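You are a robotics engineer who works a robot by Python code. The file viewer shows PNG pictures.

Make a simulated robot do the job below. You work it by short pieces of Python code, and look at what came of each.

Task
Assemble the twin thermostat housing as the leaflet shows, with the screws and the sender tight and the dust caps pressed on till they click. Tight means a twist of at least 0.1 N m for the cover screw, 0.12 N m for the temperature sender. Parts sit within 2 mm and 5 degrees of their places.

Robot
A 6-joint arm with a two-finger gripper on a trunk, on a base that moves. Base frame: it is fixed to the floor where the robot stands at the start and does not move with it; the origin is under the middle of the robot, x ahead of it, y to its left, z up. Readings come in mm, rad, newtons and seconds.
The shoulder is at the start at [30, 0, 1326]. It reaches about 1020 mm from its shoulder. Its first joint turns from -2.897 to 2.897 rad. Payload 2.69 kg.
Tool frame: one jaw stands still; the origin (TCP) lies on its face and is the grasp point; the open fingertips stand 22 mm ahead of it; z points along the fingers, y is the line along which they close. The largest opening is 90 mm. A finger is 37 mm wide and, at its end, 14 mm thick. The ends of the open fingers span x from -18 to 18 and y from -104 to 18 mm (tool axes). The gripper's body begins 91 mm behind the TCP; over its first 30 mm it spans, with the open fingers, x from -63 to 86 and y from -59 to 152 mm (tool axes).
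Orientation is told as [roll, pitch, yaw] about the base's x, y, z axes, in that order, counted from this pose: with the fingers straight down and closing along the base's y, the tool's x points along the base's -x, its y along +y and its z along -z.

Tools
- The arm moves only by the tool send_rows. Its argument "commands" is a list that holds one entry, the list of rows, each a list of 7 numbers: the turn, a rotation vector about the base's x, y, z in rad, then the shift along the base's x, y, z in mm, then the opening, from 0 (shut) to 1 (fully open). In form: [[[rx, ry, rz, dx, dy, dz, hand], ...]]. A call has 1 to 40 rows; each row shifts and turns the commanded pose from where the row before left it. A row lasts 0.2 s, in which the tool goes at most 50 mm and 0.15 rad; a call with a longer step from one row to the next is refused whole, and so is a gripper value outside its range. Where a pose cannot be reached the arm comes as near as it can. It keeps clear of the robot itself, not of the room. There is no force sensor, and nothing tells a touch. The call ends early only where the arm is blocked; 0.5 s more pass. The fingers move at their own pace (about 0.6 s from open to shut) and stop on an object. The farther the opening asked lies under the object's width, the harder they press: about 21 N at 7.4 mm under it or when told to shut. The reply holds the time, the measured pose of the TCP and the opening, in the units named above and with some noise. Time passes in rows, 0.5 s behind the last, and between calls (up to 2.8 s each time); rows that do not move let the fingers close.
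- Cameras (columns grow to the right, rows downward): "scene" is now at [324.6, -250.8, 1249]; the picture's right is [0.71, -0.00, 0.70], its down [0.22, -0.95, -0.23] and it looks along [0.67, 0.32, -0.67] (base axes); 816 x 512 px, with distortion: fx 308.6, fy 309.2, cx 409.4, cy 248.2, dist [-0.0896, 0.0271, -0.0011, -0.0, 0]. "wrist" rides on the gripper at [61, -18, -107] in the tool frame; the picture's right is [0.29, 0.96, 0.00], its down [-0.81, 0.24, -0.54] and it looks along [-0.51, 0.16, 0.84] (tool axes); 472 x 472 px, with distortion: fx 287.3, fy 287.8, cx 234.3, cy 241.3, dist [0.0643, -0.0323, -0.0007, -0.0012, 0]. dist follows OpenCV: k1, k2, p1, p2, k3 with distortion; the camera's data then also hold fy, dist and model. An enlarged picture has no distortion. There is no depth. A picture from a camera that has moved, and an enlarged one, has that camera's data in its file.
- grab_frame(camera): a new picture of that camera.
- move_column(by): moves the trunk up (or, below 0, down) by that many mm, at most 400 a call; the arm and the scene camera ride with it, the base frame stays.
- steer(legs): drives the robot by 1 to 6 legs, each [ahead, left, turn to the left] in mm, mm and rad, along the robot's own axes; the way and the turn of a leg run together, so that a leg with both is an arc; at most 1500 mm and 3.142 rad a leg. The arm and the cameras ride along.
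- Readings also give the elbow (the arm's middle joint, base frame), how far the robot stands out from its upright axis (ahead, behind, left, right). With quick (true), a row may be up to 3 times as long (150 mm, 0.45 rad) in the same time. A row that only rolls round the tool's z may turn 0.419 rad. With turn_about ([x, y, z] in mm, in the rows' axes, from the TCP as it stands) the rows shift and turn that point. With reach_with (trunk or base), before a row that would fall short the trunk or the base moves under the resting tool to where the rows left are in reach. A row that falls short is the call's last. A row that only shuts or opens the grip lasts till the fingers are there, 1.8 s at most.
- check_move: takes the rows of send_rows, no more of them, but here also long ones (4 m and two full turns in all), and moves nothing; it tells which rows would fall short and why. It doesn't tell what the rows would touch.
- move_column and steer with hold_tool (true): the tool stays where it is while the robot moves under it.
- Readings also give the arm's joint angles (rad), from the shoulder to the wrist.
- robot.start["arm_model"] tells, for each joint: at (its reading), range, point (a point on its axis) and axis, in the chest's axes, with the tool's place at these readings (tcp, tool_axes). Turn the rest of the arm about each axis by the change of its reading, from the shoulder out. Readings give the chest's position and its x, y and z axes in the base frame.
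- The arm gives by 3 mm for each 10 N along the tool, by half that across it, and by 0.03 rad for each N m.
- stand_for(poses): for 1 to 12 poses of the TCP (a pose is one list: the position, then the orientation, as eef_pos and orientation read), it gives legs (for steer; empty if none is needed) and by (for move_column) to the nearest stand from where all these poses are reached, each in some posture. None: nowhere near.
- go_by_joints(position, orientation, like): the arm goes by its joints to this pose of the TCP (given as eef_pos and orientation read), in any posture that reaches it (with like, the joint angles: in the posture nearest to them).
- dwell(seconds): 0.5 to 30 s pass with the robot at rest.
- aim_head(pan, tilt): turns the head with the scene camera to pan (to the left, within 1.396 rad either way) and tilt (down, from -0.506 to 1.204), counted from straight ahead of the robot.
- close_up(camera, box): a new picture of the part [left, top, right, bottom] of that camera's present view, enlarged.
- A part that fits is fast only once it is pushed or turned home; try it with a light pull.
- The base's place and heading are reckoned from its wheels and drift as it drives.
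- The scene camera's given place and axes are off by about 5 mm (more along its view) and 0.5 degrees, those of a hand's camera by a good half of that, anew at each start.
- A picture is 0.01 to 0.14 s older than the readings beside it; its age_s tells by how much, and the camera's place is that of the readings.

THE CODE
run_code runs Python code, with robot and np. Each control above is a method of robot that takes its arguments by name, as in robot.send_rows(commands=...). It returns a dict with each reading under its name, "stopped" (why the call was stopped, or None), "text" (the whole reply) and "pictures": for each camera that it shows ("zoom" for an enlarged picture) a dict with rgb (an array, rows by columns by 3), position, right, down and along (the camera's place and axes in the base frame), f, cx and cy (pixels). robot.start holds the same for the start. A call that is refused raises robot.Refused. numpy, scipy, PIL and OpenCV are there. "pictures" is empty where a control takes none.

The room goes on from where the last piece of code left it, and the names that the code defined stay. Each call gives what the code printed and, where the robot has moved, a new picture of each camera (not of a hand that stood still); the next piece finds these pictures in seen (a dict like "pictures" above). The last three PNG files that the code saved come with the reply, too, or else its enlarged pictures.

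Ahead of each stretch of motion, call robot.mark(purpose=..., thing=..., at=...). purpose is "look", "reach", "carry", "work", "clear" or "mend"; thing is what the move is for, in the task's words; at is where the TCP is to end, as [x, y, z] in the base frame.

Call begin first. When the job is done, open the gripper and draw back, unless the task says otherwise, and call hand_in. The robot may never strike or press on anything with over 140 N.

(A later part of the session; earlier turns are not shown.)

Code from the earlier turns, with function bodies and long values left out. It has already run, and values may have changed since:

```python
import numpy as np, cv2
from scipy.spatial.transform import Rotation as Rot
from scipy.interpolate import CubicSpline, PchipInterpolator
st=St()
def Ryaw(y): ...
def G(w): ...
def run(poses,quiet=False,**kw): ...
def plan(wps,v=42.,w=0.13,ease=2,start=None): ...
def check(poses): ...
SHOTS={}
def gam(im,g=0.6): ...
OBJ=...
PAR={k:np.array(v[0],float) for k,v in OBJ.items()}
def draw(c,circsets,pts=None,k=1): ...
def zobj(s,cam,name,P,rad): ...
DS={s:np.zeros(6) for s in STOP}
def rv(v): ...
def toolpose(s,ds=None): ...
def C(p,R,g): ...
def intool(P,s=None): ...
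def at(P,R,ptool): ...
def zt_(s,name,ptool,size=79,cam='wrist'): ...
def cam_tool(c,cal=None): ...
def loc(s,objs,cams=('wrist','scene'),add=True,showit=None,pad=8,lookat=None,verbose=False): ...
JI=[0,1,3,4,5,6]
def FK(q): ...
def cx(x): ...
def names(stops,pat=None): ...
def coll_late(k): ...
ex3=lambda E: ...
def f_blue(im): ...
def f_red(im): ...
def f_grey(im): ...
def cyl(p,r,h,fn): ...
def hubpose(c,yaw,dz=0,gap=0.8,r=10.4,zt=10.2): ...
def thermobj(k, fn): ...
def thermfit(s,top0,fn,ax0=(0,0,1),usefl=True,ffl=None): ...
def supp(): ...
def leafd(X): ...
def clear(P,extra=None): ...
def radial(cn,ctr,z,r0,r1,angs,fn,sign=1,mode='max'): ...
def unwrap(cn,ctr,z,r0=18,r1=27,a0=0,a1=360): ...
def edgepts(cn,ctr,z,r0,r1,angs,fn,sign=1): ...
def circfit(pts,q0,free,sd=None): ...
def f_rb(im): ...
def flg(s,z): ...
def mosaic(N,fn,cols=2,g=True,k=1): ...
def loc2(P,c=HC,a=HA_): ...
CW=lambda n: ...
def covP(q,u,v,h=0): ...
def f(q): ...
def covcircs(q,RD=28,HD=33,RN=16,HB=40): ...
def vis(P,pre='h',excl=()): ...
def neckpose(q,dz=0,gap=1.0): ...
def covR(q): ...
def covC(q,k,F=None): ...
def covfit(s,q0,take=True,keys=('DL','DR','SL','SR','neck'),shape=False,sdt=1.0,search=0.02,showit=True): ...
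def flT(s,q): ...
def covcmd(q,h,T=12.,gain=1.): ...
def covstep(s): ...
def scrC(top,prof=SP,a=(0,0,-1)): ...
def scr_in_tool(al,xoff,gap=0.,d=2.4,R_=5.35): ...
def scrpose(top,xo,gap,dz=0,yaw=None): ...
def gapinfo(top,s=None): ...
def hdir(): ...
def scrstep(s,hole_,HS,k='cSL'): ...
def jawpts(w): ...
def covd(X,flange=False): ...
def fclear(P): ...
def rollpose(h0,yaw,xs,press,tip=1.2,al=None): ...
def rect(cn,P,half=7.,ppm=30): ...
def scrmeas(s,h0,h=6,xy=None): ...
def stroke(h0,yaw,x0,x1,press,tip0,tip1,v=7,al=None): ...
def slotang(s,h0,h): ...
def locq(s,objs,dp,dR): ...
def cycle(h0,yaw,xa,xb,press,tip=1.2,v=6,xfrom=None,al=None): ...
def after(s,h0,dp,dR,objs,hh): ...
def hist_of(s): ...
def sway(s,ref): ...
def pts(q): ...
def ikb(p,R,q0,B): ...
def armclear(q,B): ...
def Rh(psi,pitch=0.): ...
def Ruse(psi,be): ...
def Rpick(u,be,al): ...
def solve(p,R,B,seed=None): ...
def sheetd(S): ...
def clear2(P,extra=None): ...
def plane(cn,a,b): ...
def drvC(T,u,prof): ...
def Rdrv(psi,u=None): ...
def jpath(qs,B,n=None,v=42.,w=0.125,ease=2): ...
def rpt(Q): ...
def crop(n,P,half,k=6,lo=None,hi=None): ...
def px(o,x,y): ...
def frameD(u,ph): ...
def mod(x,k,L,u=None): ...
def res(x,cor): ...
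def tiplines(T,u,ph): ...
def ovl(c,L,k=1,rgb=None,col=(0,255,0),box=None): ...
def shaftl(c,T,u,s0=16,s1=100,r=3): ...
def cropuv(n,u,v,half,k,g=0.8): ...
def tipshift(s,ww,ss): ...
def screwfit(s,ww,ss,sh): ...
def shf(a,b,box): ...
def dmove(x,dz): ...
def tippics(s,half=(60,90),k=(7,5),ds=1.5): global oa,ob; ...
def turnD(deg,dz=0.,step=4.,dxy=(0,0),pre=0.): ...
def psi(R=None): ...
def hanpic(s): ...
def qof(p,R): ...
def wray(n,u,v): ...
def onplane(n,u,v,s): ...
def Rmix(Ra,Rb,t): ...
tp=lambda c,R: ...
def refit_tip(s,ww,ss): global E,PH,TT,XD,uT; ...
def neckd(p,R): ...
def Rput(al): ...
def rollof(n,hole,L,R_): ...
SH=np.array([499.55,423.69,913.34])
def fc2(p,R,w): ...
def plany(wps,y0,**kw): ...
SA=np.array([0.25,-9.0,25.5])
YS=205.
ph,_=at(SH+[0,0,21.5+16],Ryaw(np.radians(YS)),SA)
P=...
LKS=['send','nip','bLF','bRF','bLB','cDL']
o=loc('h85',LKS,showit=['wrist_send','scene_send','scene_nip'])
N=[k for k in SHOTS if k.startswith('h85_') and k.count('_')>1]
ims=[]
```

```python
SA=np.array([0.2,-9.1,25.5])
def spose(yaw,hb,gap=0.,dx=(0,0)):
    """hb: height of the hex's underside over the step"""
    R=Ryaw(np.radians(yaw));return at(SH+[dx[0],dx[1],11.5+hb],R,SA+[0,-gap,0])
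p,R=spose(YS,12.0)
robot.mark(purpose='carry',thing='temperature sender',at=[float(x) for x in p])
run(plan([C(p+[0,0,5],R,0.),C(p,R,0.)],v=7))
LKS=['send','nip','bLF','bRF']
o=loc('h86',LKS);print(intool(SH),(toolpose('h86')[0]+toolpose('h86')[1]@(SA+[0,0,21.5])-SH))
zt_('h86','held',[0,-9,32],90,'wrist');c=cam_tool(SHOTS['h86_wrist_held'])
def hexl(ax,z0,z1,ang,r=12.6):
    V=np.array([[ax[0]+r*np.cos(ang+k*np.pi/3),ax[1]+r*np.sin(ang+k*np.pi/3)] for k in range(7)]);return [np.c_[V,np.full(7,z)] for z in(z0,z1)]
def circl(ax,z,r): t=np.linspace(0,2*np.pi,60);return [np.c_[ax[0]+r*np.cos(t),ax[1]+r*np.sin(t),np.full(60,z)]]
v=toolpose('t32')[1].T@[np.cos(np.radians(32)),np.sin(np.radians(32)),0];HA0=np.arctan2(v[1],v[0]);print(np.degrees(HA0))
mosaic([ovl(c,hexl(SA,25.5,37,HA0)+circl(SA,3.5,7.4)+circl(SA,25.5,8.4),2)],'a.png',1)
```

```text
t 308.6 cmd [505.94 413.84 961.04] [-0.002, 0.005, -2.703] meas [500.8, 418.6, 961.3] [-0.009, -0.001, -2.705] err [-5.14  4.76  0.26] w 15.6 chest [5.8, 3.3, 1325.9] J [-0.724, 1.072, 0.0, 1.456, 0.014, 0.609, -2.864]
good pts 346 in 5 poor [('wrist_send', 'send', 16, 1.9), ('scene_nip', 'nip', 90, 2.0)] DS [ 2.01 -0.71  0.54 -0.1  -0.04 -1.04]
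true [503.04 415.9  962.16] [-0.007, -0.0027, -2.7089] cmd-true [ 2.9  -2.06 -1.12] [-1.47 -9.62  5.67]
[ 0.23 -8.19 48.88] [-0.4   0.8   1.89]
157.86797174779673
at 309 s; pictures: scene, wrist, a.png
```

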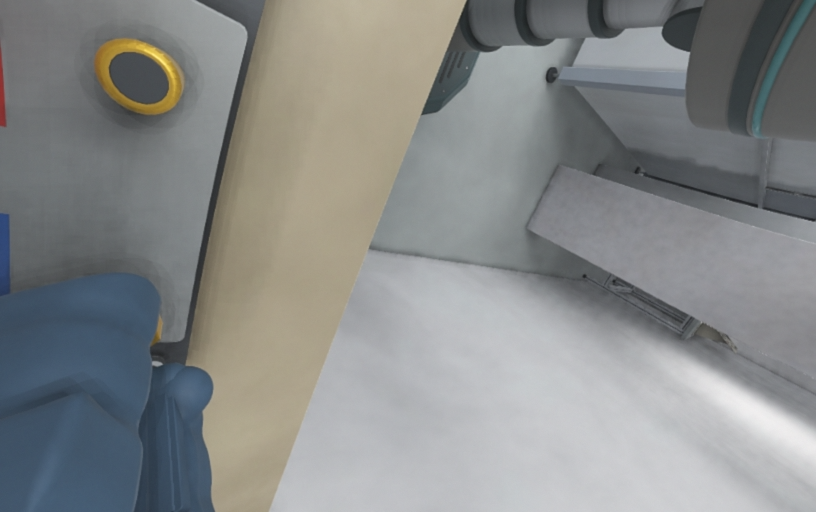

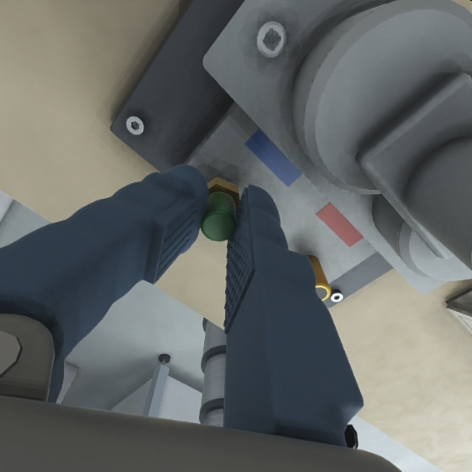

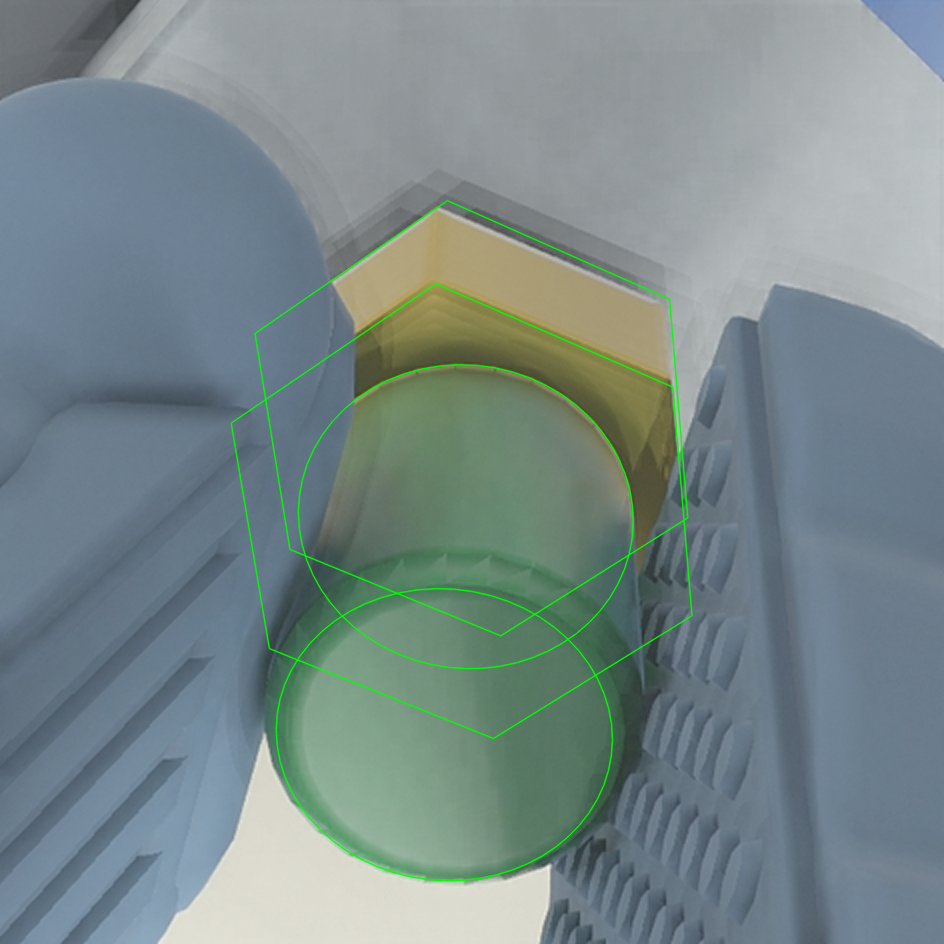

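```python
TE=np.array([-0.1,-9.5,47.]);Rv=Ryaw(np.radians(YS))@rv(np.array([-0.008,0,0]))
print(Rv@np.array([0,-0.02,1]))
def tpose(h,R=None): R=Rv if R is None else R;return at(SH+[0,0,h],R,TE)
dpS,dRS=st.dp.copy(),st.dR.copy()
robot.mark(purpose='carry',thing='temperature sender',at=[float(x) for x in tpose(-3)[0]])
run([C(*tpose(h),0.) for h in (1.5,0.8,-0.5,-2,-3)])
locq('h87',['nip','bLF','bRF'],dpS,dRS);p,R=toolpose('h87');print(p+R@TE-SH)
zt_('h87','held',[0,-9,32],90,'wrist');c=cam_tool(SHOTS['h87_wrist_held'])
mosaic([ovl(c,hexl(SA,25.5,37,HA0)+circl(SA,3.5,7.4)+circl(SA,25.5,8.4),2)],'a.png',1)
```

```text
[-0.01  0.01 -1.  ]
t 310.0 cmd [506.4  413.4  956.29] [0.013, 0.008, -2.7] meas [502.6, 418.0, 956.9] [0.01, -0.004, -2.697] err [-3.8   4.6   0.61] w 15.6 chest [5.7, 3.2, 1325.9] J [-0.73, 1.082, 0.0, 1.443, -0.014, 0.618, -2.843]
h87 n 6 deflection (tool) [-0.32  0.13  0.83] rot [2.8 3.4 5.1]
[ 0.1   0.06 -2.19]
at 310 s; pictures: scene, wrist, a.png
```

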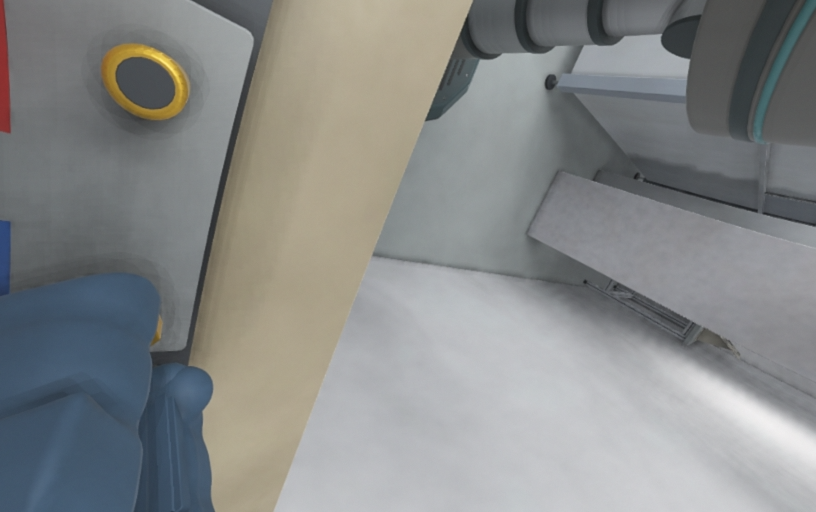

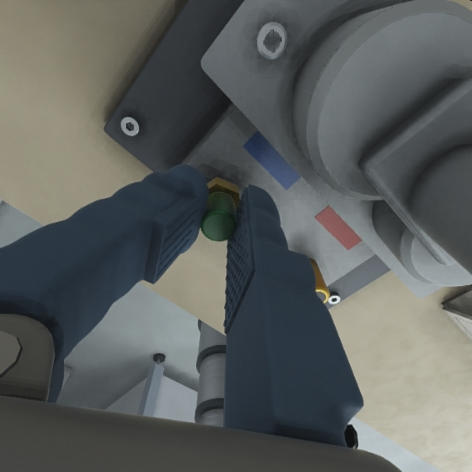

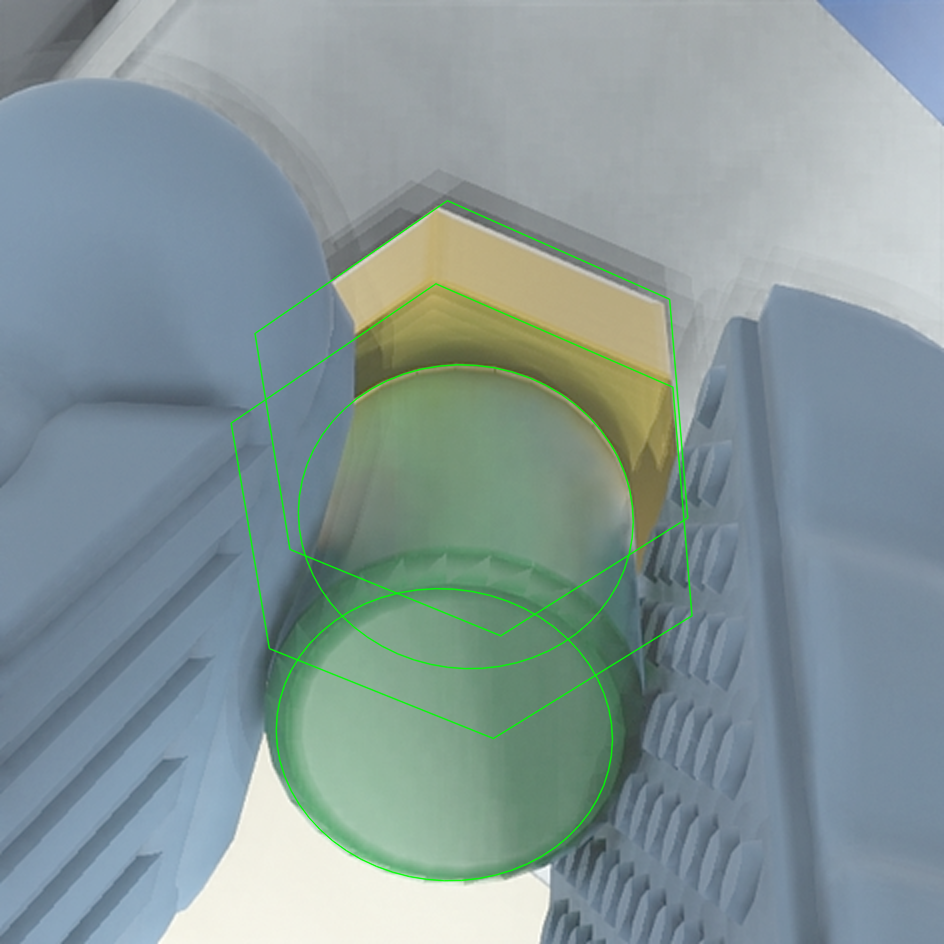

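```python
robot.mark(purpose='carry',thing='temperature sender',at=[float(x) for x in tpose(-7)[0]])
run([C(*tpose(h),0.) for h in (-4.3,-5.7,-7)])
def sinfo(s,objs=['nip','bLF','bRF']):
    locq(s,objs,dpS,dRS);p,R=toolpose(s);print('thread end',p+R@TE-SH)
    zt_(s,'held',[0,-9,32],90,'wrist');c=cam_tool(SHOTS[s+'_wrist_held'])
    mosaic([ovl(c,hexl(SA,25.5,37,HA0)+circl(SA,3.5,7.4)+circl(SA,25.5,8.4),2)],'a.png',1)
sinfo('h88')
```

```text
t 310.7 cmd [506.4  413.4  952.29] [0.013, 0.008, -2.7] meas [502.9, 418.3, 954.2] [0.008, 0.002, -2.696] err [-3.5   4.9   1.91] w 15.6 chest [5.3, 3.3, 1326.0] J [-0.728, 1.086, 0.0, 1.447, -0.016, 0.606, -2.843]
h88 n 6 deflection (tool) [-0.28 -0.25  2.13] rot [ 1.2 -1.1  5.3]
thread end [ 0.38 -0.14 -4.88]
at 311 s; pictures: scene, wrist, a.png
```

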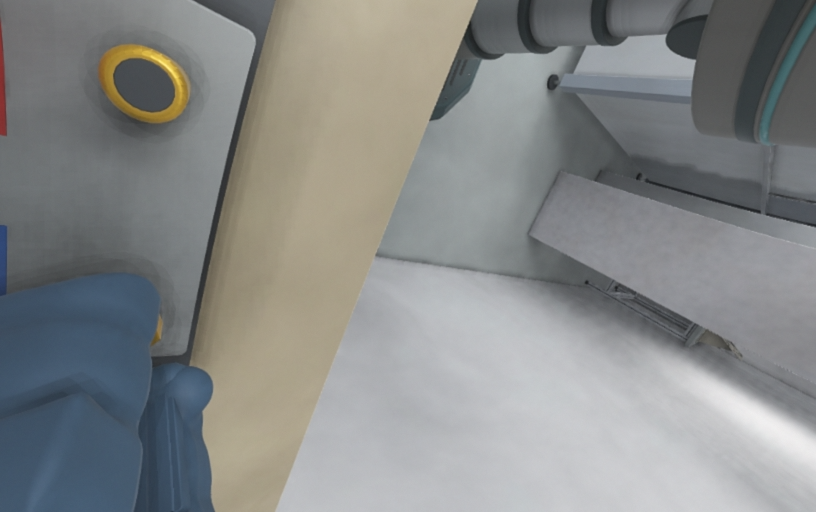

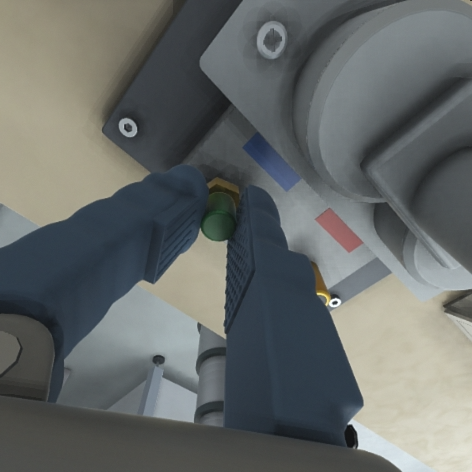

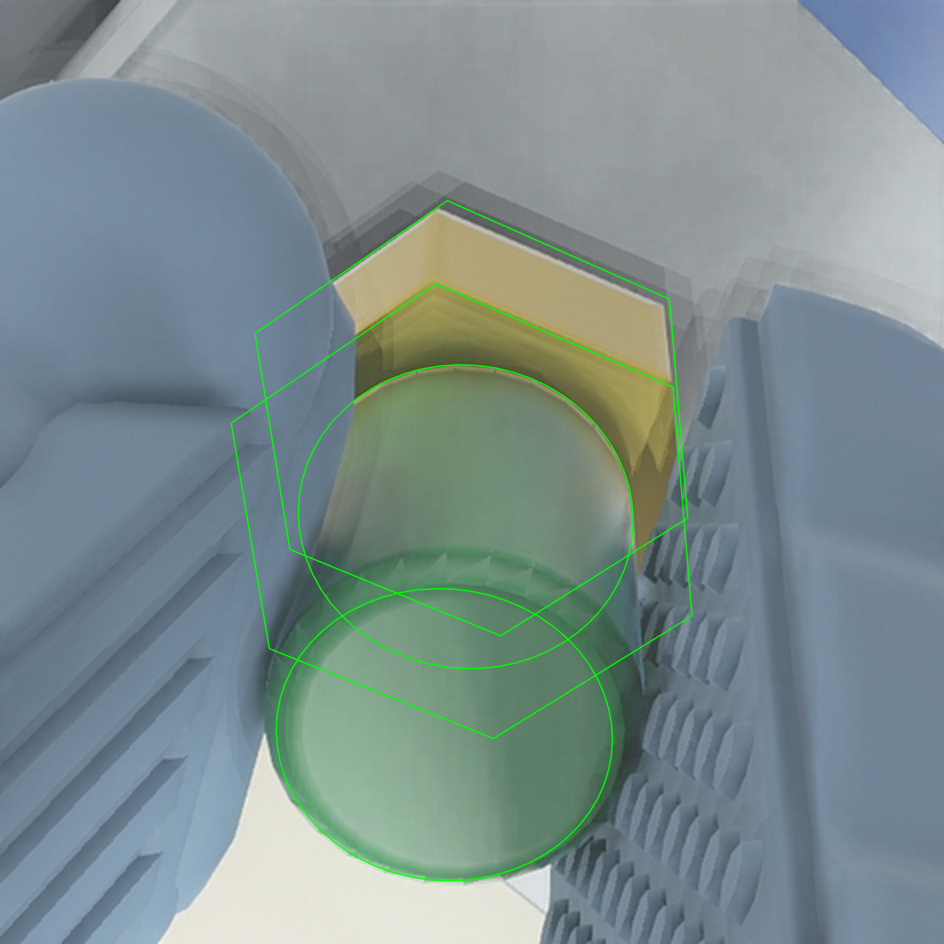

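```python
q=np.array(st.last['joint angles'])[JI];p,R=FK(q);X=pts(q);print((X[5]-p)@R,(X[4]-p)@R)
print(st.last["joints allow a turn about the tool's z of"])
try:
    print(robot.check_move(commands=[[[0,0,-0.4,0,0,0,0]]],turn_about=[1.,2,0])['text'])
except Exception as e: print(e)
print(dpS,Rot.from_matrix(dRS).as_rotvec())
```

```text
[  -0.09    0.05 -168.  ] [  -0.07    0.09 -238.  ]
[5.76, -0.175]
every row is in reach
[ 2.9  -2.06 -1.12] [-0.   -0.01  0.01]
at 311 s; pictures: scene, wrist
```

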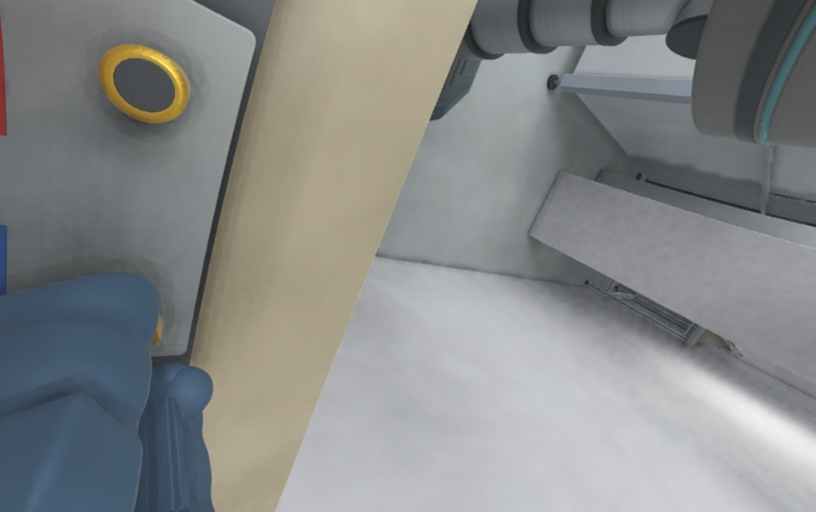

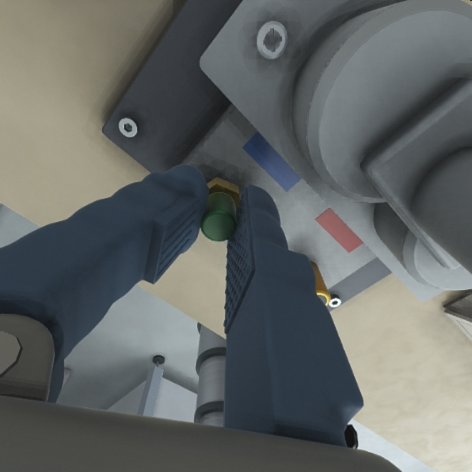

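```python
TILT=rv(np.array([-0.008,0,0]));AXp=np.array([0.1,-9.1,20.])
def Rsn(yaw): return Ryaw(np.radians(yaw))@TILT
def sp(yaw,hb,gap=0.,g=0.,dxy=(0,0)):
    R=Rsn(yaw);return C(*at(SH+[dxy[0],dxy[1],hb+17.],R,AXp+[0,-gap,0]),g)
def strokeP(y0,y1,h0,h1,step=14.,ease=2,**kw):
    n=int(np.ceil(abs(y1-y0)/step+ease*.99));k=np.arange(n)+.5;s=np.minimum(1,np.minimum(k,n-k)/ease);t=np.cumsum(s)/s.sum()
    return [sp(y0+(y1-y0)*x,h0+(h1-h0)*x,**kw) for x in t]
print(sp(YS,3.0)[0],st.p)
robot.mark(purpose='work',thing='screw in the temperature sender',at=[float(x) for x in sp(40,3)[0]-st.dp])
run(strokeP(YS,40,3.0,2.5,step=8.2))
LKA=['nip','bLF','bRF','cSL','cDL','cneck']
LKA=['nip','bLF','bRF','cDL','cneck']
sinfo('h89',LKA)
```

```text
[506.14 413.48 952.29] [506.4  413.4  952.29]
t 315.6 cmd [496.78 428.54 951.79] [0.001, -0.006, 0.704] meas [492.1, 430.8, 951.6] [0.003, -0.008, 0.702] err [-4.68  2.26 -0.19] w 15.6 chest [5.6, 3.2, 1325.9] J [-0.75, 1.091, 0.0, 1.447, 0.0, 0.593, 0.049]
h89 n 3 deflection (tool) [-0.33  0.11 -0.11] rot [-6.9  8.5  5.4]
thread end [ 0.64 -0.26 -7.55]
at 316 s; pictures: scene, wrist, a.png
```

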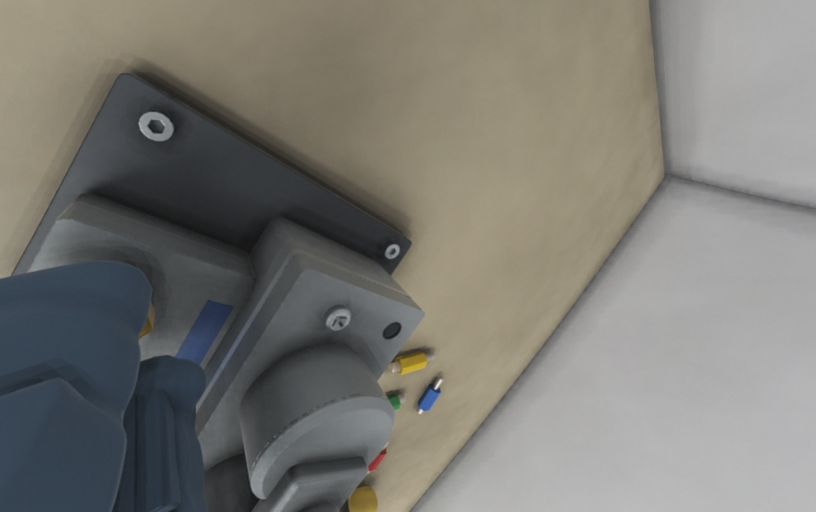

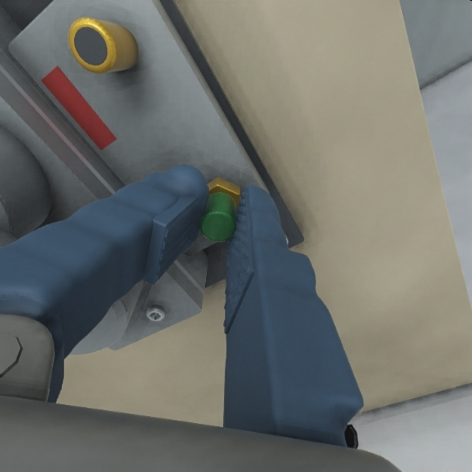

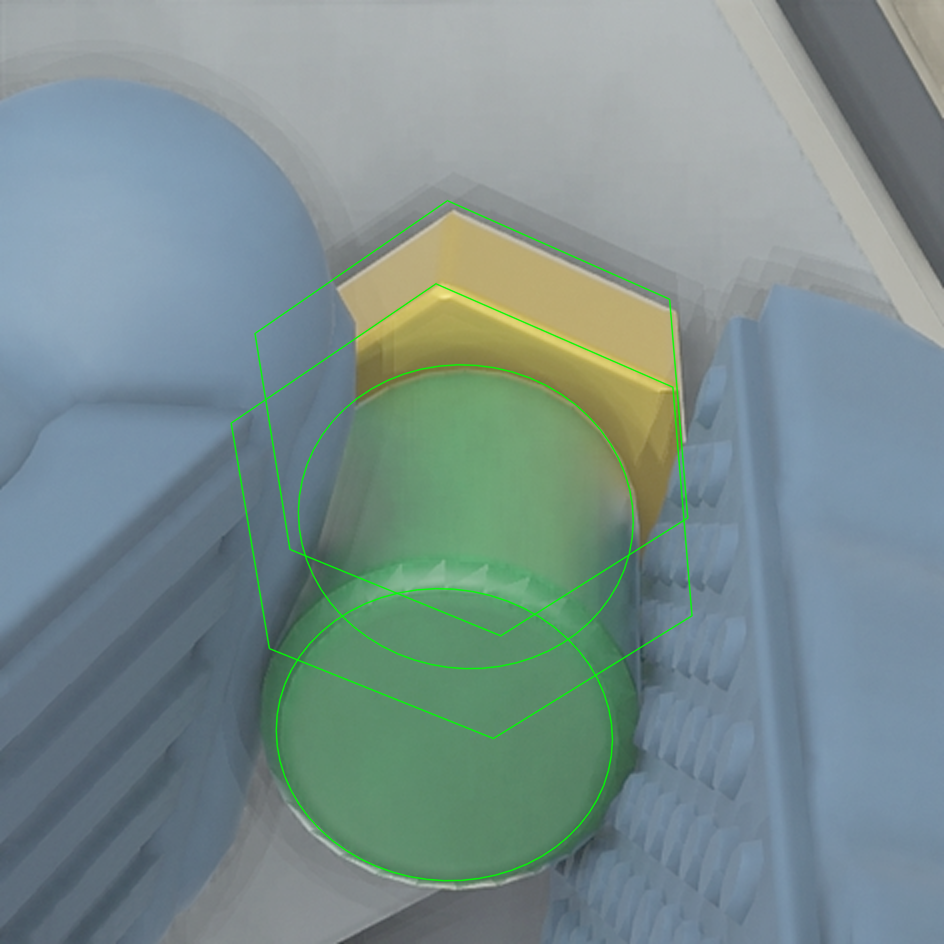

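```python
robot.mark(purpose='work',thing='screw in the temperature sender',at=[float(x) for x in sp(-122,1)[0]-st.dp])
P=strokeP(40,-122,1.6,0.6,step=8.2);print(check(P))
run(P)
sinfo('h90',['nip','bLF','bRF','send'][:3])
```

```text
every row is in reach
t 320.3 cmd [509.98 416.81 949.89] [0.017, 0.004, -2.124] meas [505.9, 421.6, 950.8] [0.012, -0.003, -2.125] err [-4.08  4.79  0.91] w 15.6 chest [6.7, 4.1, 1325.9] J [-0.731, 1.1, 0.0, 1.426, -0.021, 0.613, 2.875]
h90 n 3 deflection (tool) [-0.2   0.27  1.64] rot [3.9 4.  0.8]
thread end [-0.35 -0.01 -7.8 ]
at 320 s; pictures: scene, wrist, a.png
```

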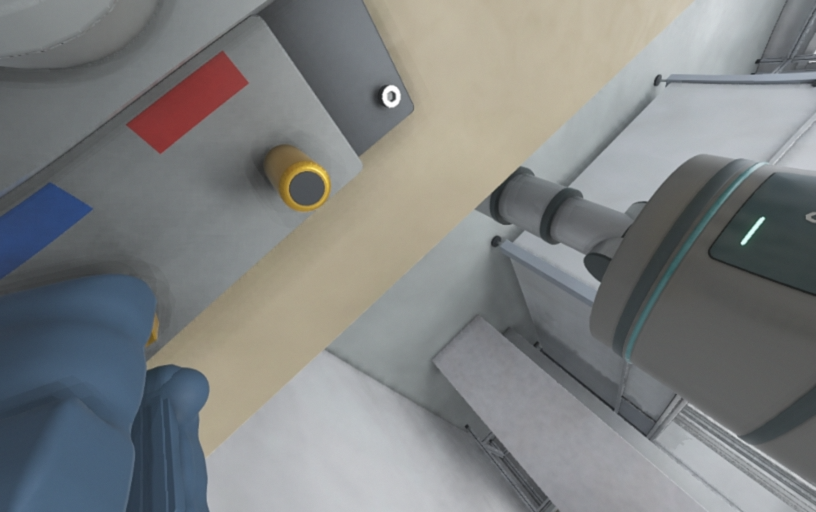

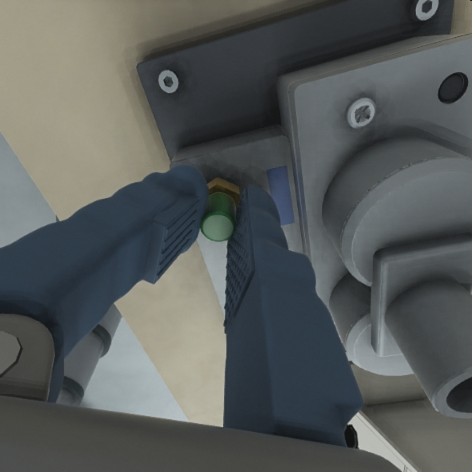

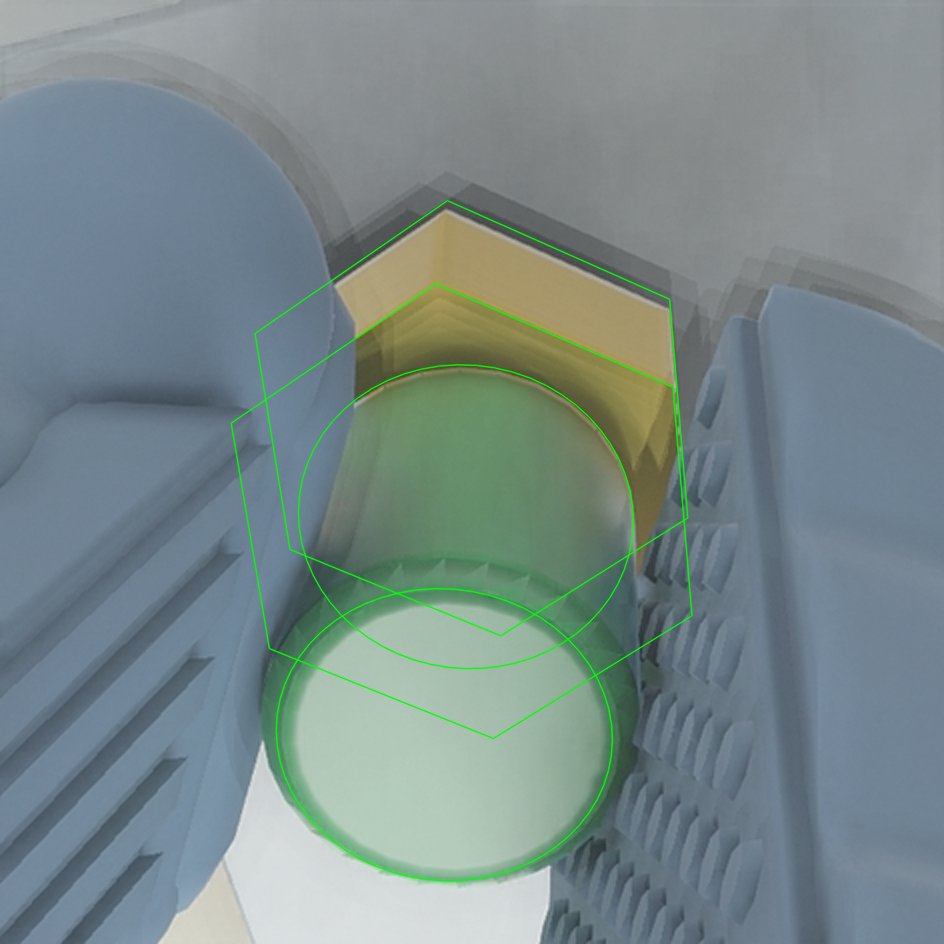

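```python
robot.mark(purpose='work',thing='screw in the temperature sender (wind back for a new stroke)',at=[float(x) for x in sp(YS,3)[0]-st.dp])
run([sp(-122,2.6),sp(-122,2.8,g=G(24)),sp(-122,3.5,gap=2.8,g=G(24))],quiet=True)
run(strokeP(-122,YS,3.5,3.3,step=20,gap=2.8,g=G(24)),quick=True)
locq('h91',['nip','bLF','bRF'],dpS,dRS);print(intool(SH+[0,0,20]))
zobj('h91','wrist','sd',SH+[0,0,18],22)
def sendl(hb,ang):
    L=[l+[0,0,0] for l in hexl(SH,SH[2]+hb,SH[2]+hb+11.3,np.radians(ang))];return L+circl(SH,SH[2]+hb+11.3,8.4)+circl(SH,SH[2]+hb+33.4,7.4)
ang=32+(-122-9.87);mosaic([ovl(CW('h91_wrist_sd'),sendl(2.3,ang),2)],'a.png',1)
```

```text
t 325.6 cmd [507.32 410.95 952.61] [0.013, 0.008, -2.7] meas [502.6, 416.2, 954.0] [0.007, -0.001, -2.699] err [-4.72  5.25  1.39] w 23.9 chest [7.1, 3.6, 1326.0] J [-0.724, 1.087, 0.0, 1.449, -0.012, 0.606, -2.845]
h91 n 6 deflection (tool) [0.39 0.08 0.8 ] rot [0.5 0.7 1. ]
[  0.52 -11.83  21.1 ]
at 326 s; pictures: scene, wrist, a.png
```

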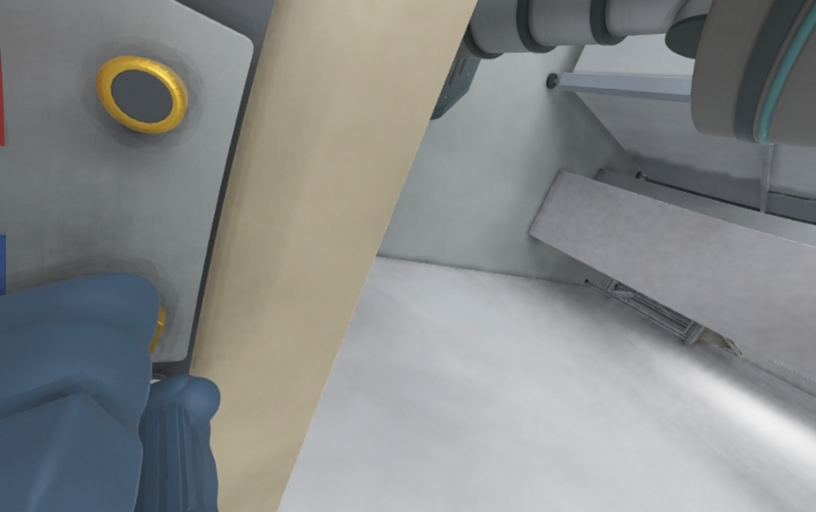

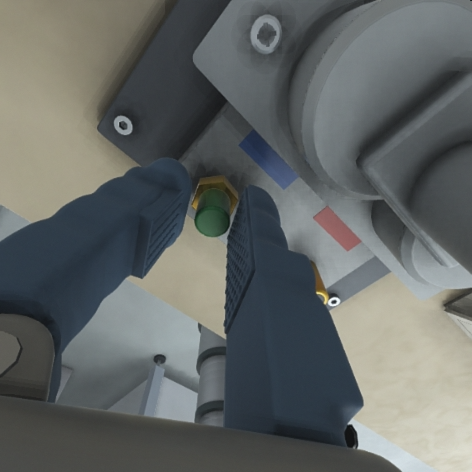

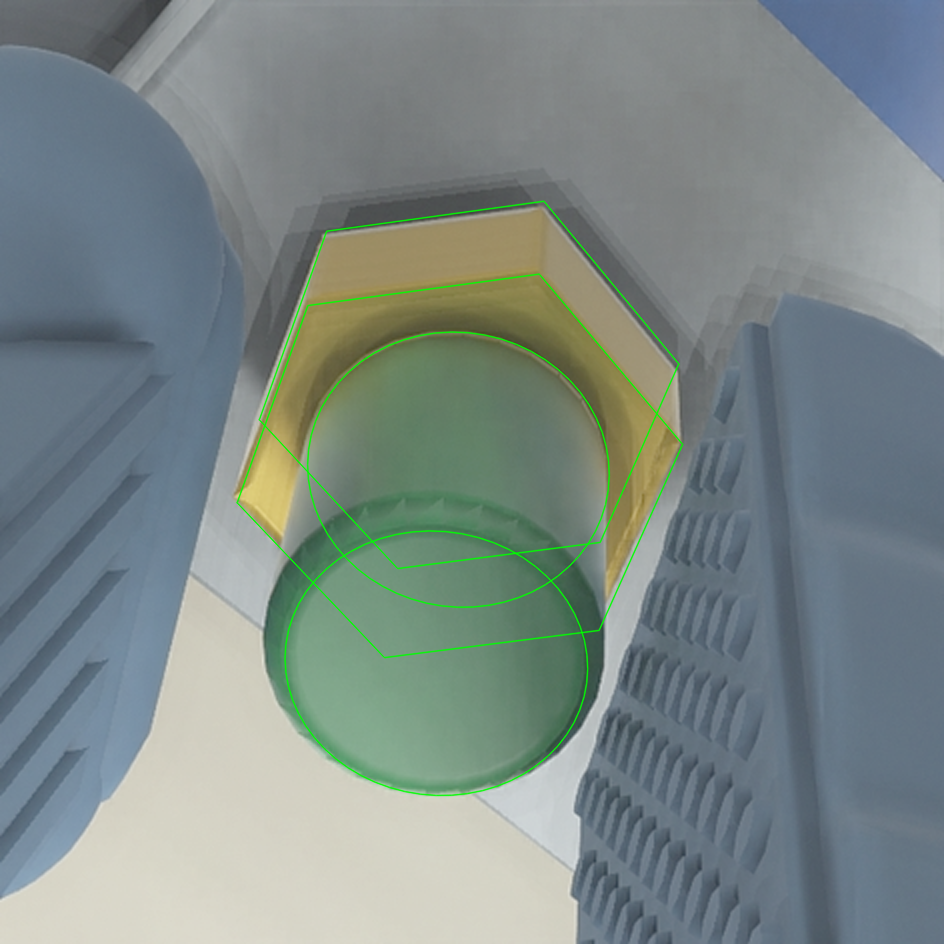

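```python
robot.mark(purpose='work',thing='screw in the temperature sender',at=[float(x) for x in sp(-122,1)[0]-st.dp])
run([sp(YS,2.2,gap=0.3,g=G(24)),sp(YS,2.2,gap=0.3,g=0.)],quiet=True)
run(strokeP(YS,-122,1.7,0.2,step=14),quick=True)
sinfo('h92')
```

```text
t 332.1 cmd [509.98 416.81 949.49] [0.017, 0.004, -2.124] meas [505.1, 421.5, 951.4] [0.012, -0.006, -2.126] err [-4.88  4.69  1.91] w 15.6 chest [6.1, 3.4, 1325.2] J [-0.731, 1.103, 0.0, 1.421, -0.024, 0.618, 2.878]
h92 n 3 deflection (tool) [0.25 0.52 0.93] rot [7.  6.7 0.9]
thread end [-0.73 -0.44 -8.94]
at 332 s; pictures: scene, wrist, a.png
```

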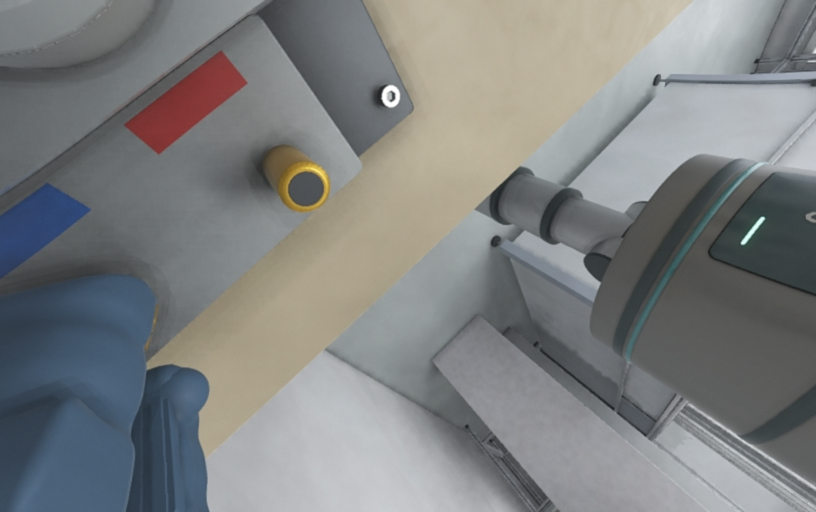

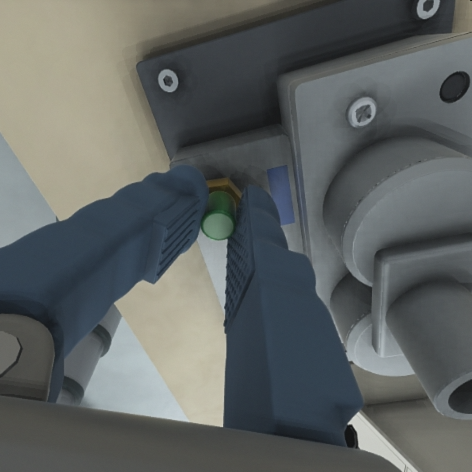

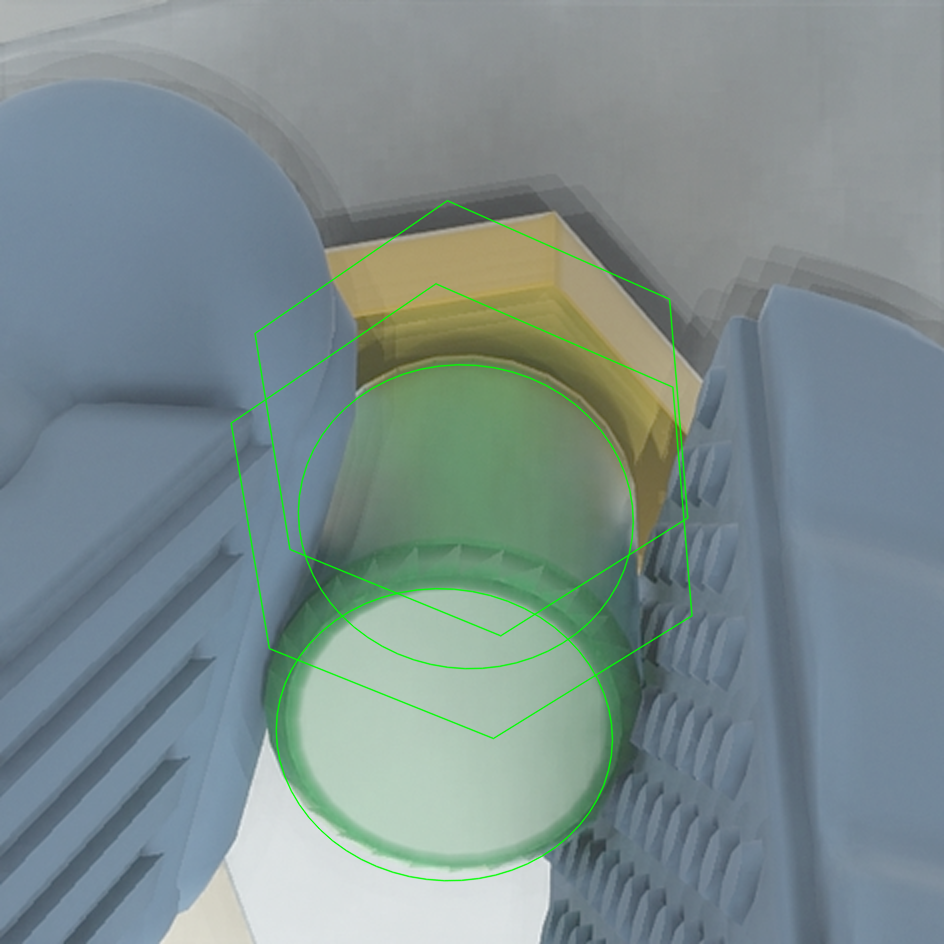

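```python
robot.mark(purpose='work',thing='screw in the temperature sender (wind back for a new stroke)',at=[float(x) for x in sp(YS,2)[0]-st.dp])
run([sp(-122,1.4),sp(-122,1.6,g=G(24)),sp(-122,2.4,gap=2.8,g=G(24))],quiet=True)
run(strokeP(-122,YS,2.4,2.2,step=20,gap=2.8,g=G(24)),quick=True)
locq('h93',['nip','bLF','bRF'],dpS,dRS);print(intool(SH+[0,0,20]))
zobj('h93','wrist','sd',SH+[0,0,18],22)
ang2=ang-327;mosaic([ovl(CW('h91_wrist_sd'),sendl(2.3,ang),2),ovl(CW('h93_wrist_sd'),sendl(0.9,ang2),2)],'a.png',2)
```

```text
t 337.6 cmd [507.32 410.95 951.51] [0.013, 0.008, -2.7] meas [502.5, 415.1, 954.2] [0.011, 0.002, -2.704] err [-4.82  4.15  2.69] w 23.6 chest [7.2, 4.0, 1324.6] J [-0.724, 1.084, 0.0, 1.454, -0.019, 0.599, -2.84]
h93 n 4 deflection (tool) [ 0.73 -1.17  1.8 ] rot [ 3.1 -3.8 -0.1]
[  0.75 -13.13  20.96]
at 338 s; pictures: scene, wrist, a.png
```

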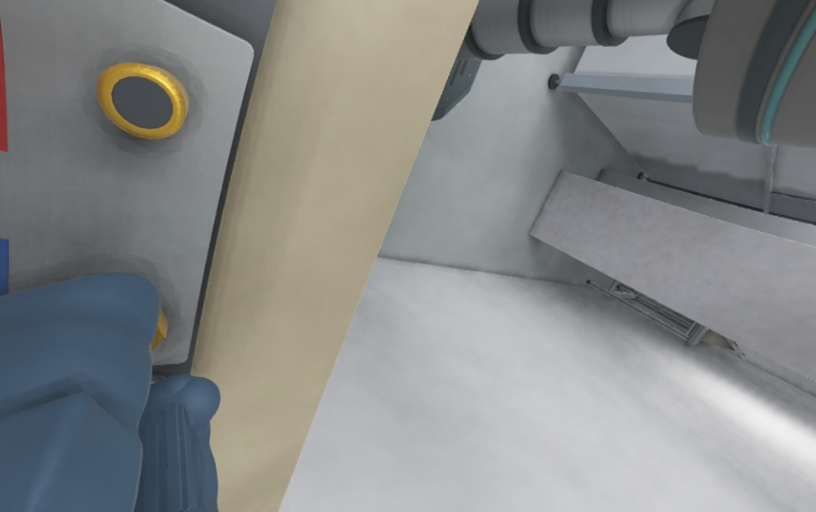

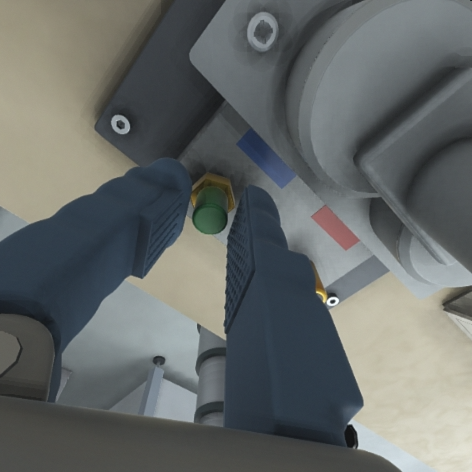

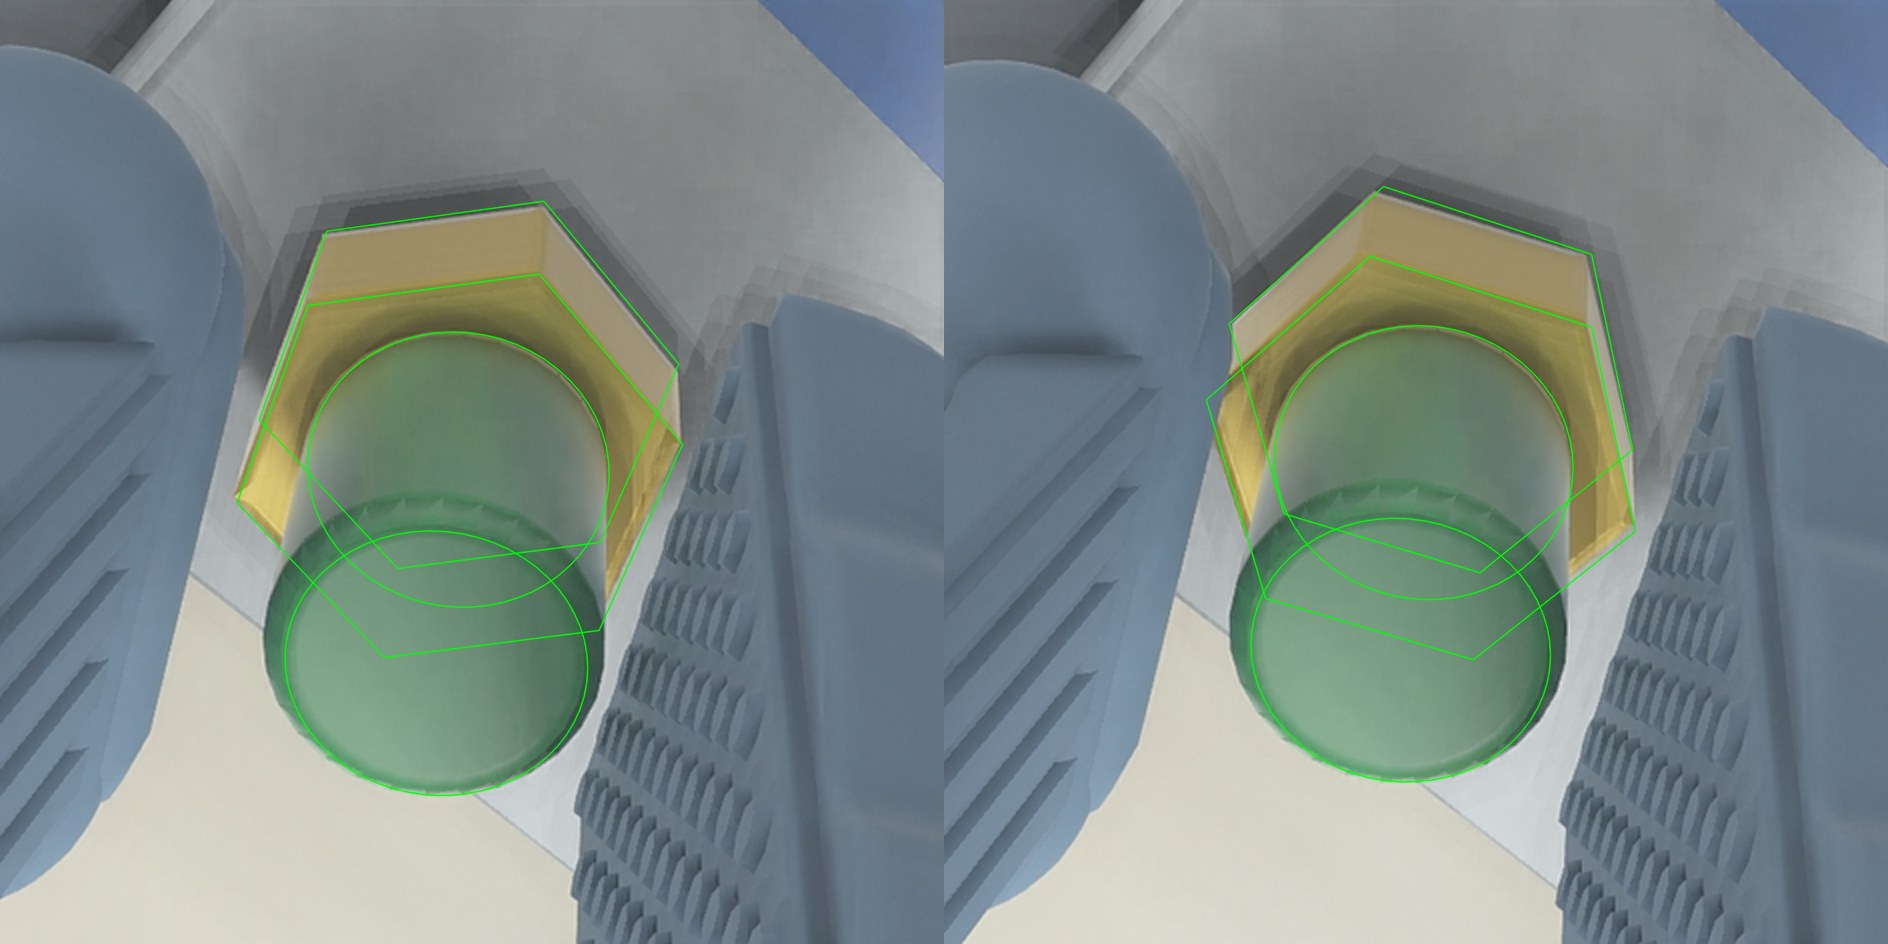

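```python
dpS=dpS+[0,0,-1.2];st.dp=dpS.copy()
robot.mark(purpose='work',thing='screw in the temperature sender',at=[float(x) for x in sp(35,0.5)[0]-st.dp])
run([sp(YS,1.2,gap=0.0,g=G(24)),sp(YS,1.2,gap=0.0,g=0.)],quiet=True)
run(strokeP(YS,40,1.0,0.3,step=14),quick=True)
locq('h94',LKA,dpS,dRS);print(intool(SH+[0,0,20]))
zobj('h94','wrist','sd',SH+[0,0,18],22)
ang3=ang2-165;mosaic([ovl(CW('h94_wrist_sd'),sendl(0.2,ang3),2)],'a.png',1)
```

```text
t 341.4 cmd [496.78 428.54 948.39] [0.001, -0.006, 0.704] meas [492.5, 430.6, 949.6] [0.001, -0.005, 0.703] err [-4.28  2.06  1.21] w 15.8 chest [5.0, 4.8, 1325.3] J [-0.75, 1.1, 0.0, 1.436, 0.002, 0.599, 0.049]
h94 n 3 deflection (tool) [-0.15  0.16 -0.55] rot [-7.6  5.   2.4]
[ 0.06 -8.79 16.82]
at 341 s; pictures: scene, wrist, a.png
```

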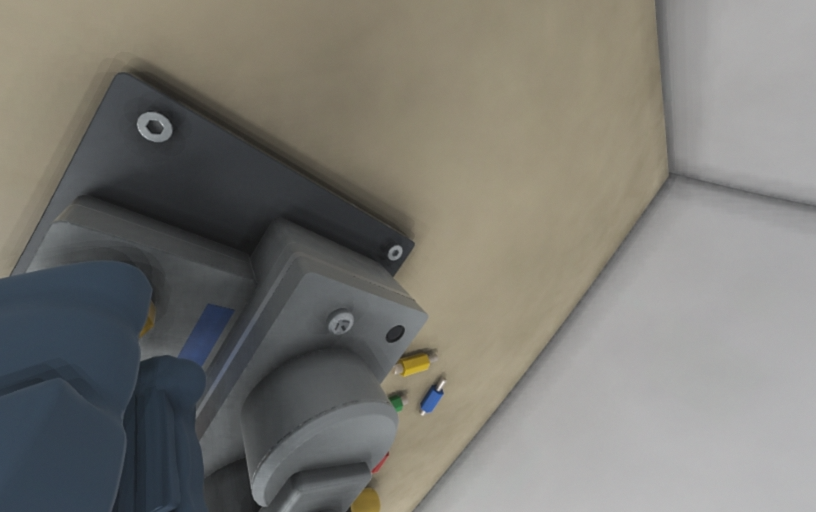

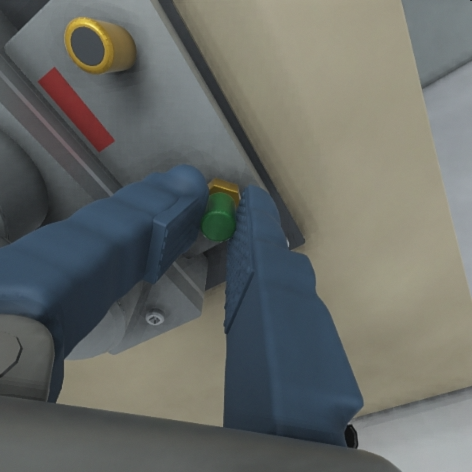

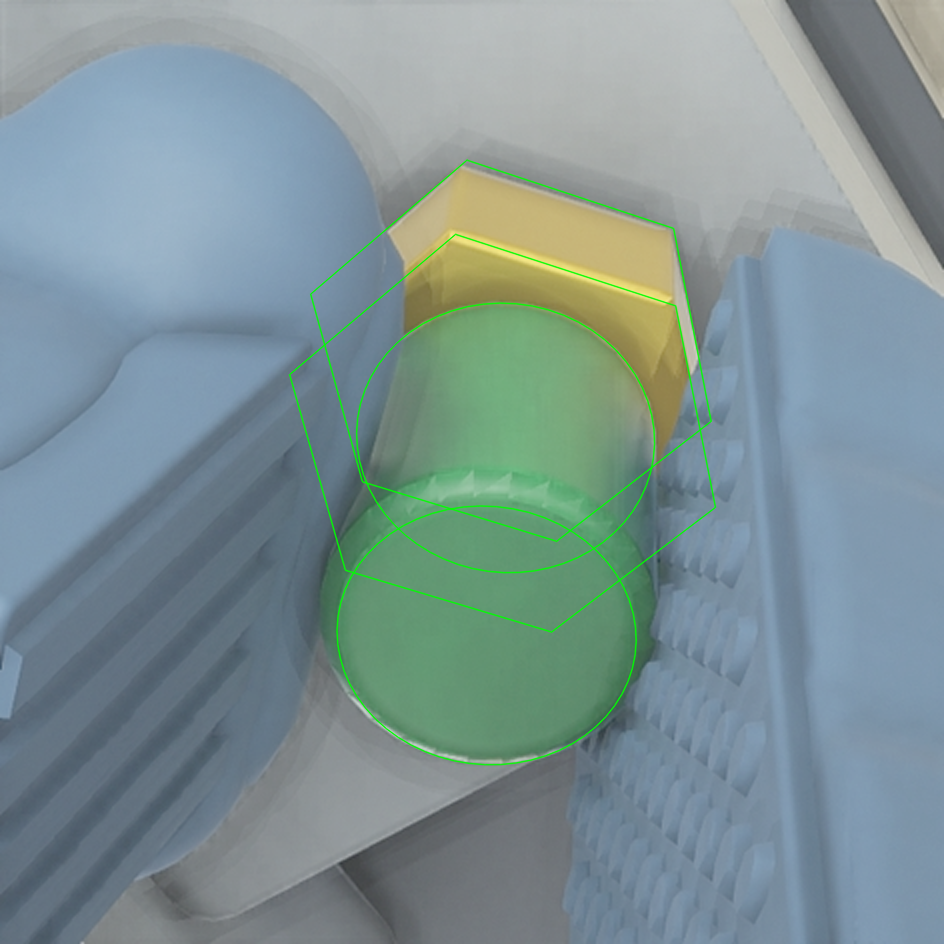

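```python
robot.mark(purpose='work',thing='screw in the temperature sender',at=[float(x) for x in sp(-40,0.2)[0]-st.dp])
run(strokeP(40,-40,0.4,0.3,step=12),quick=True)
locq('h95',LKA,dpS,dRS);print(intool(SH+[0,0,20]))
zobj('h95','wrist','sd',SH+[0,0,18],22)
ang4=ang3-80;mosaic([ovl(CW('h95_wrist_sd'),sendl(-0.1,ang4),2)],'a.png',1)
```

```text
t 343.5 cmd [508.28 428.41 948.39] [0.013, -0.008, -0.692] meas [502.4, 432.6, 949.2] [0.007, -0.012, -0.695] err [-5.88  4.19  0.81] w 15.8 chest [4.6, 4.9, 1325.3] J [-0.744, 1.112, 0.0, 1.405, -0.017, 0.613, 1.456]
h95 n 7 deflection (tool) [-0.22  0.03 -0.45] rot [-1.5 11.2  2. ]
[ 0.09 -9.02 16.86]
at 343 s; pictures: scene, wrist, a.png
```

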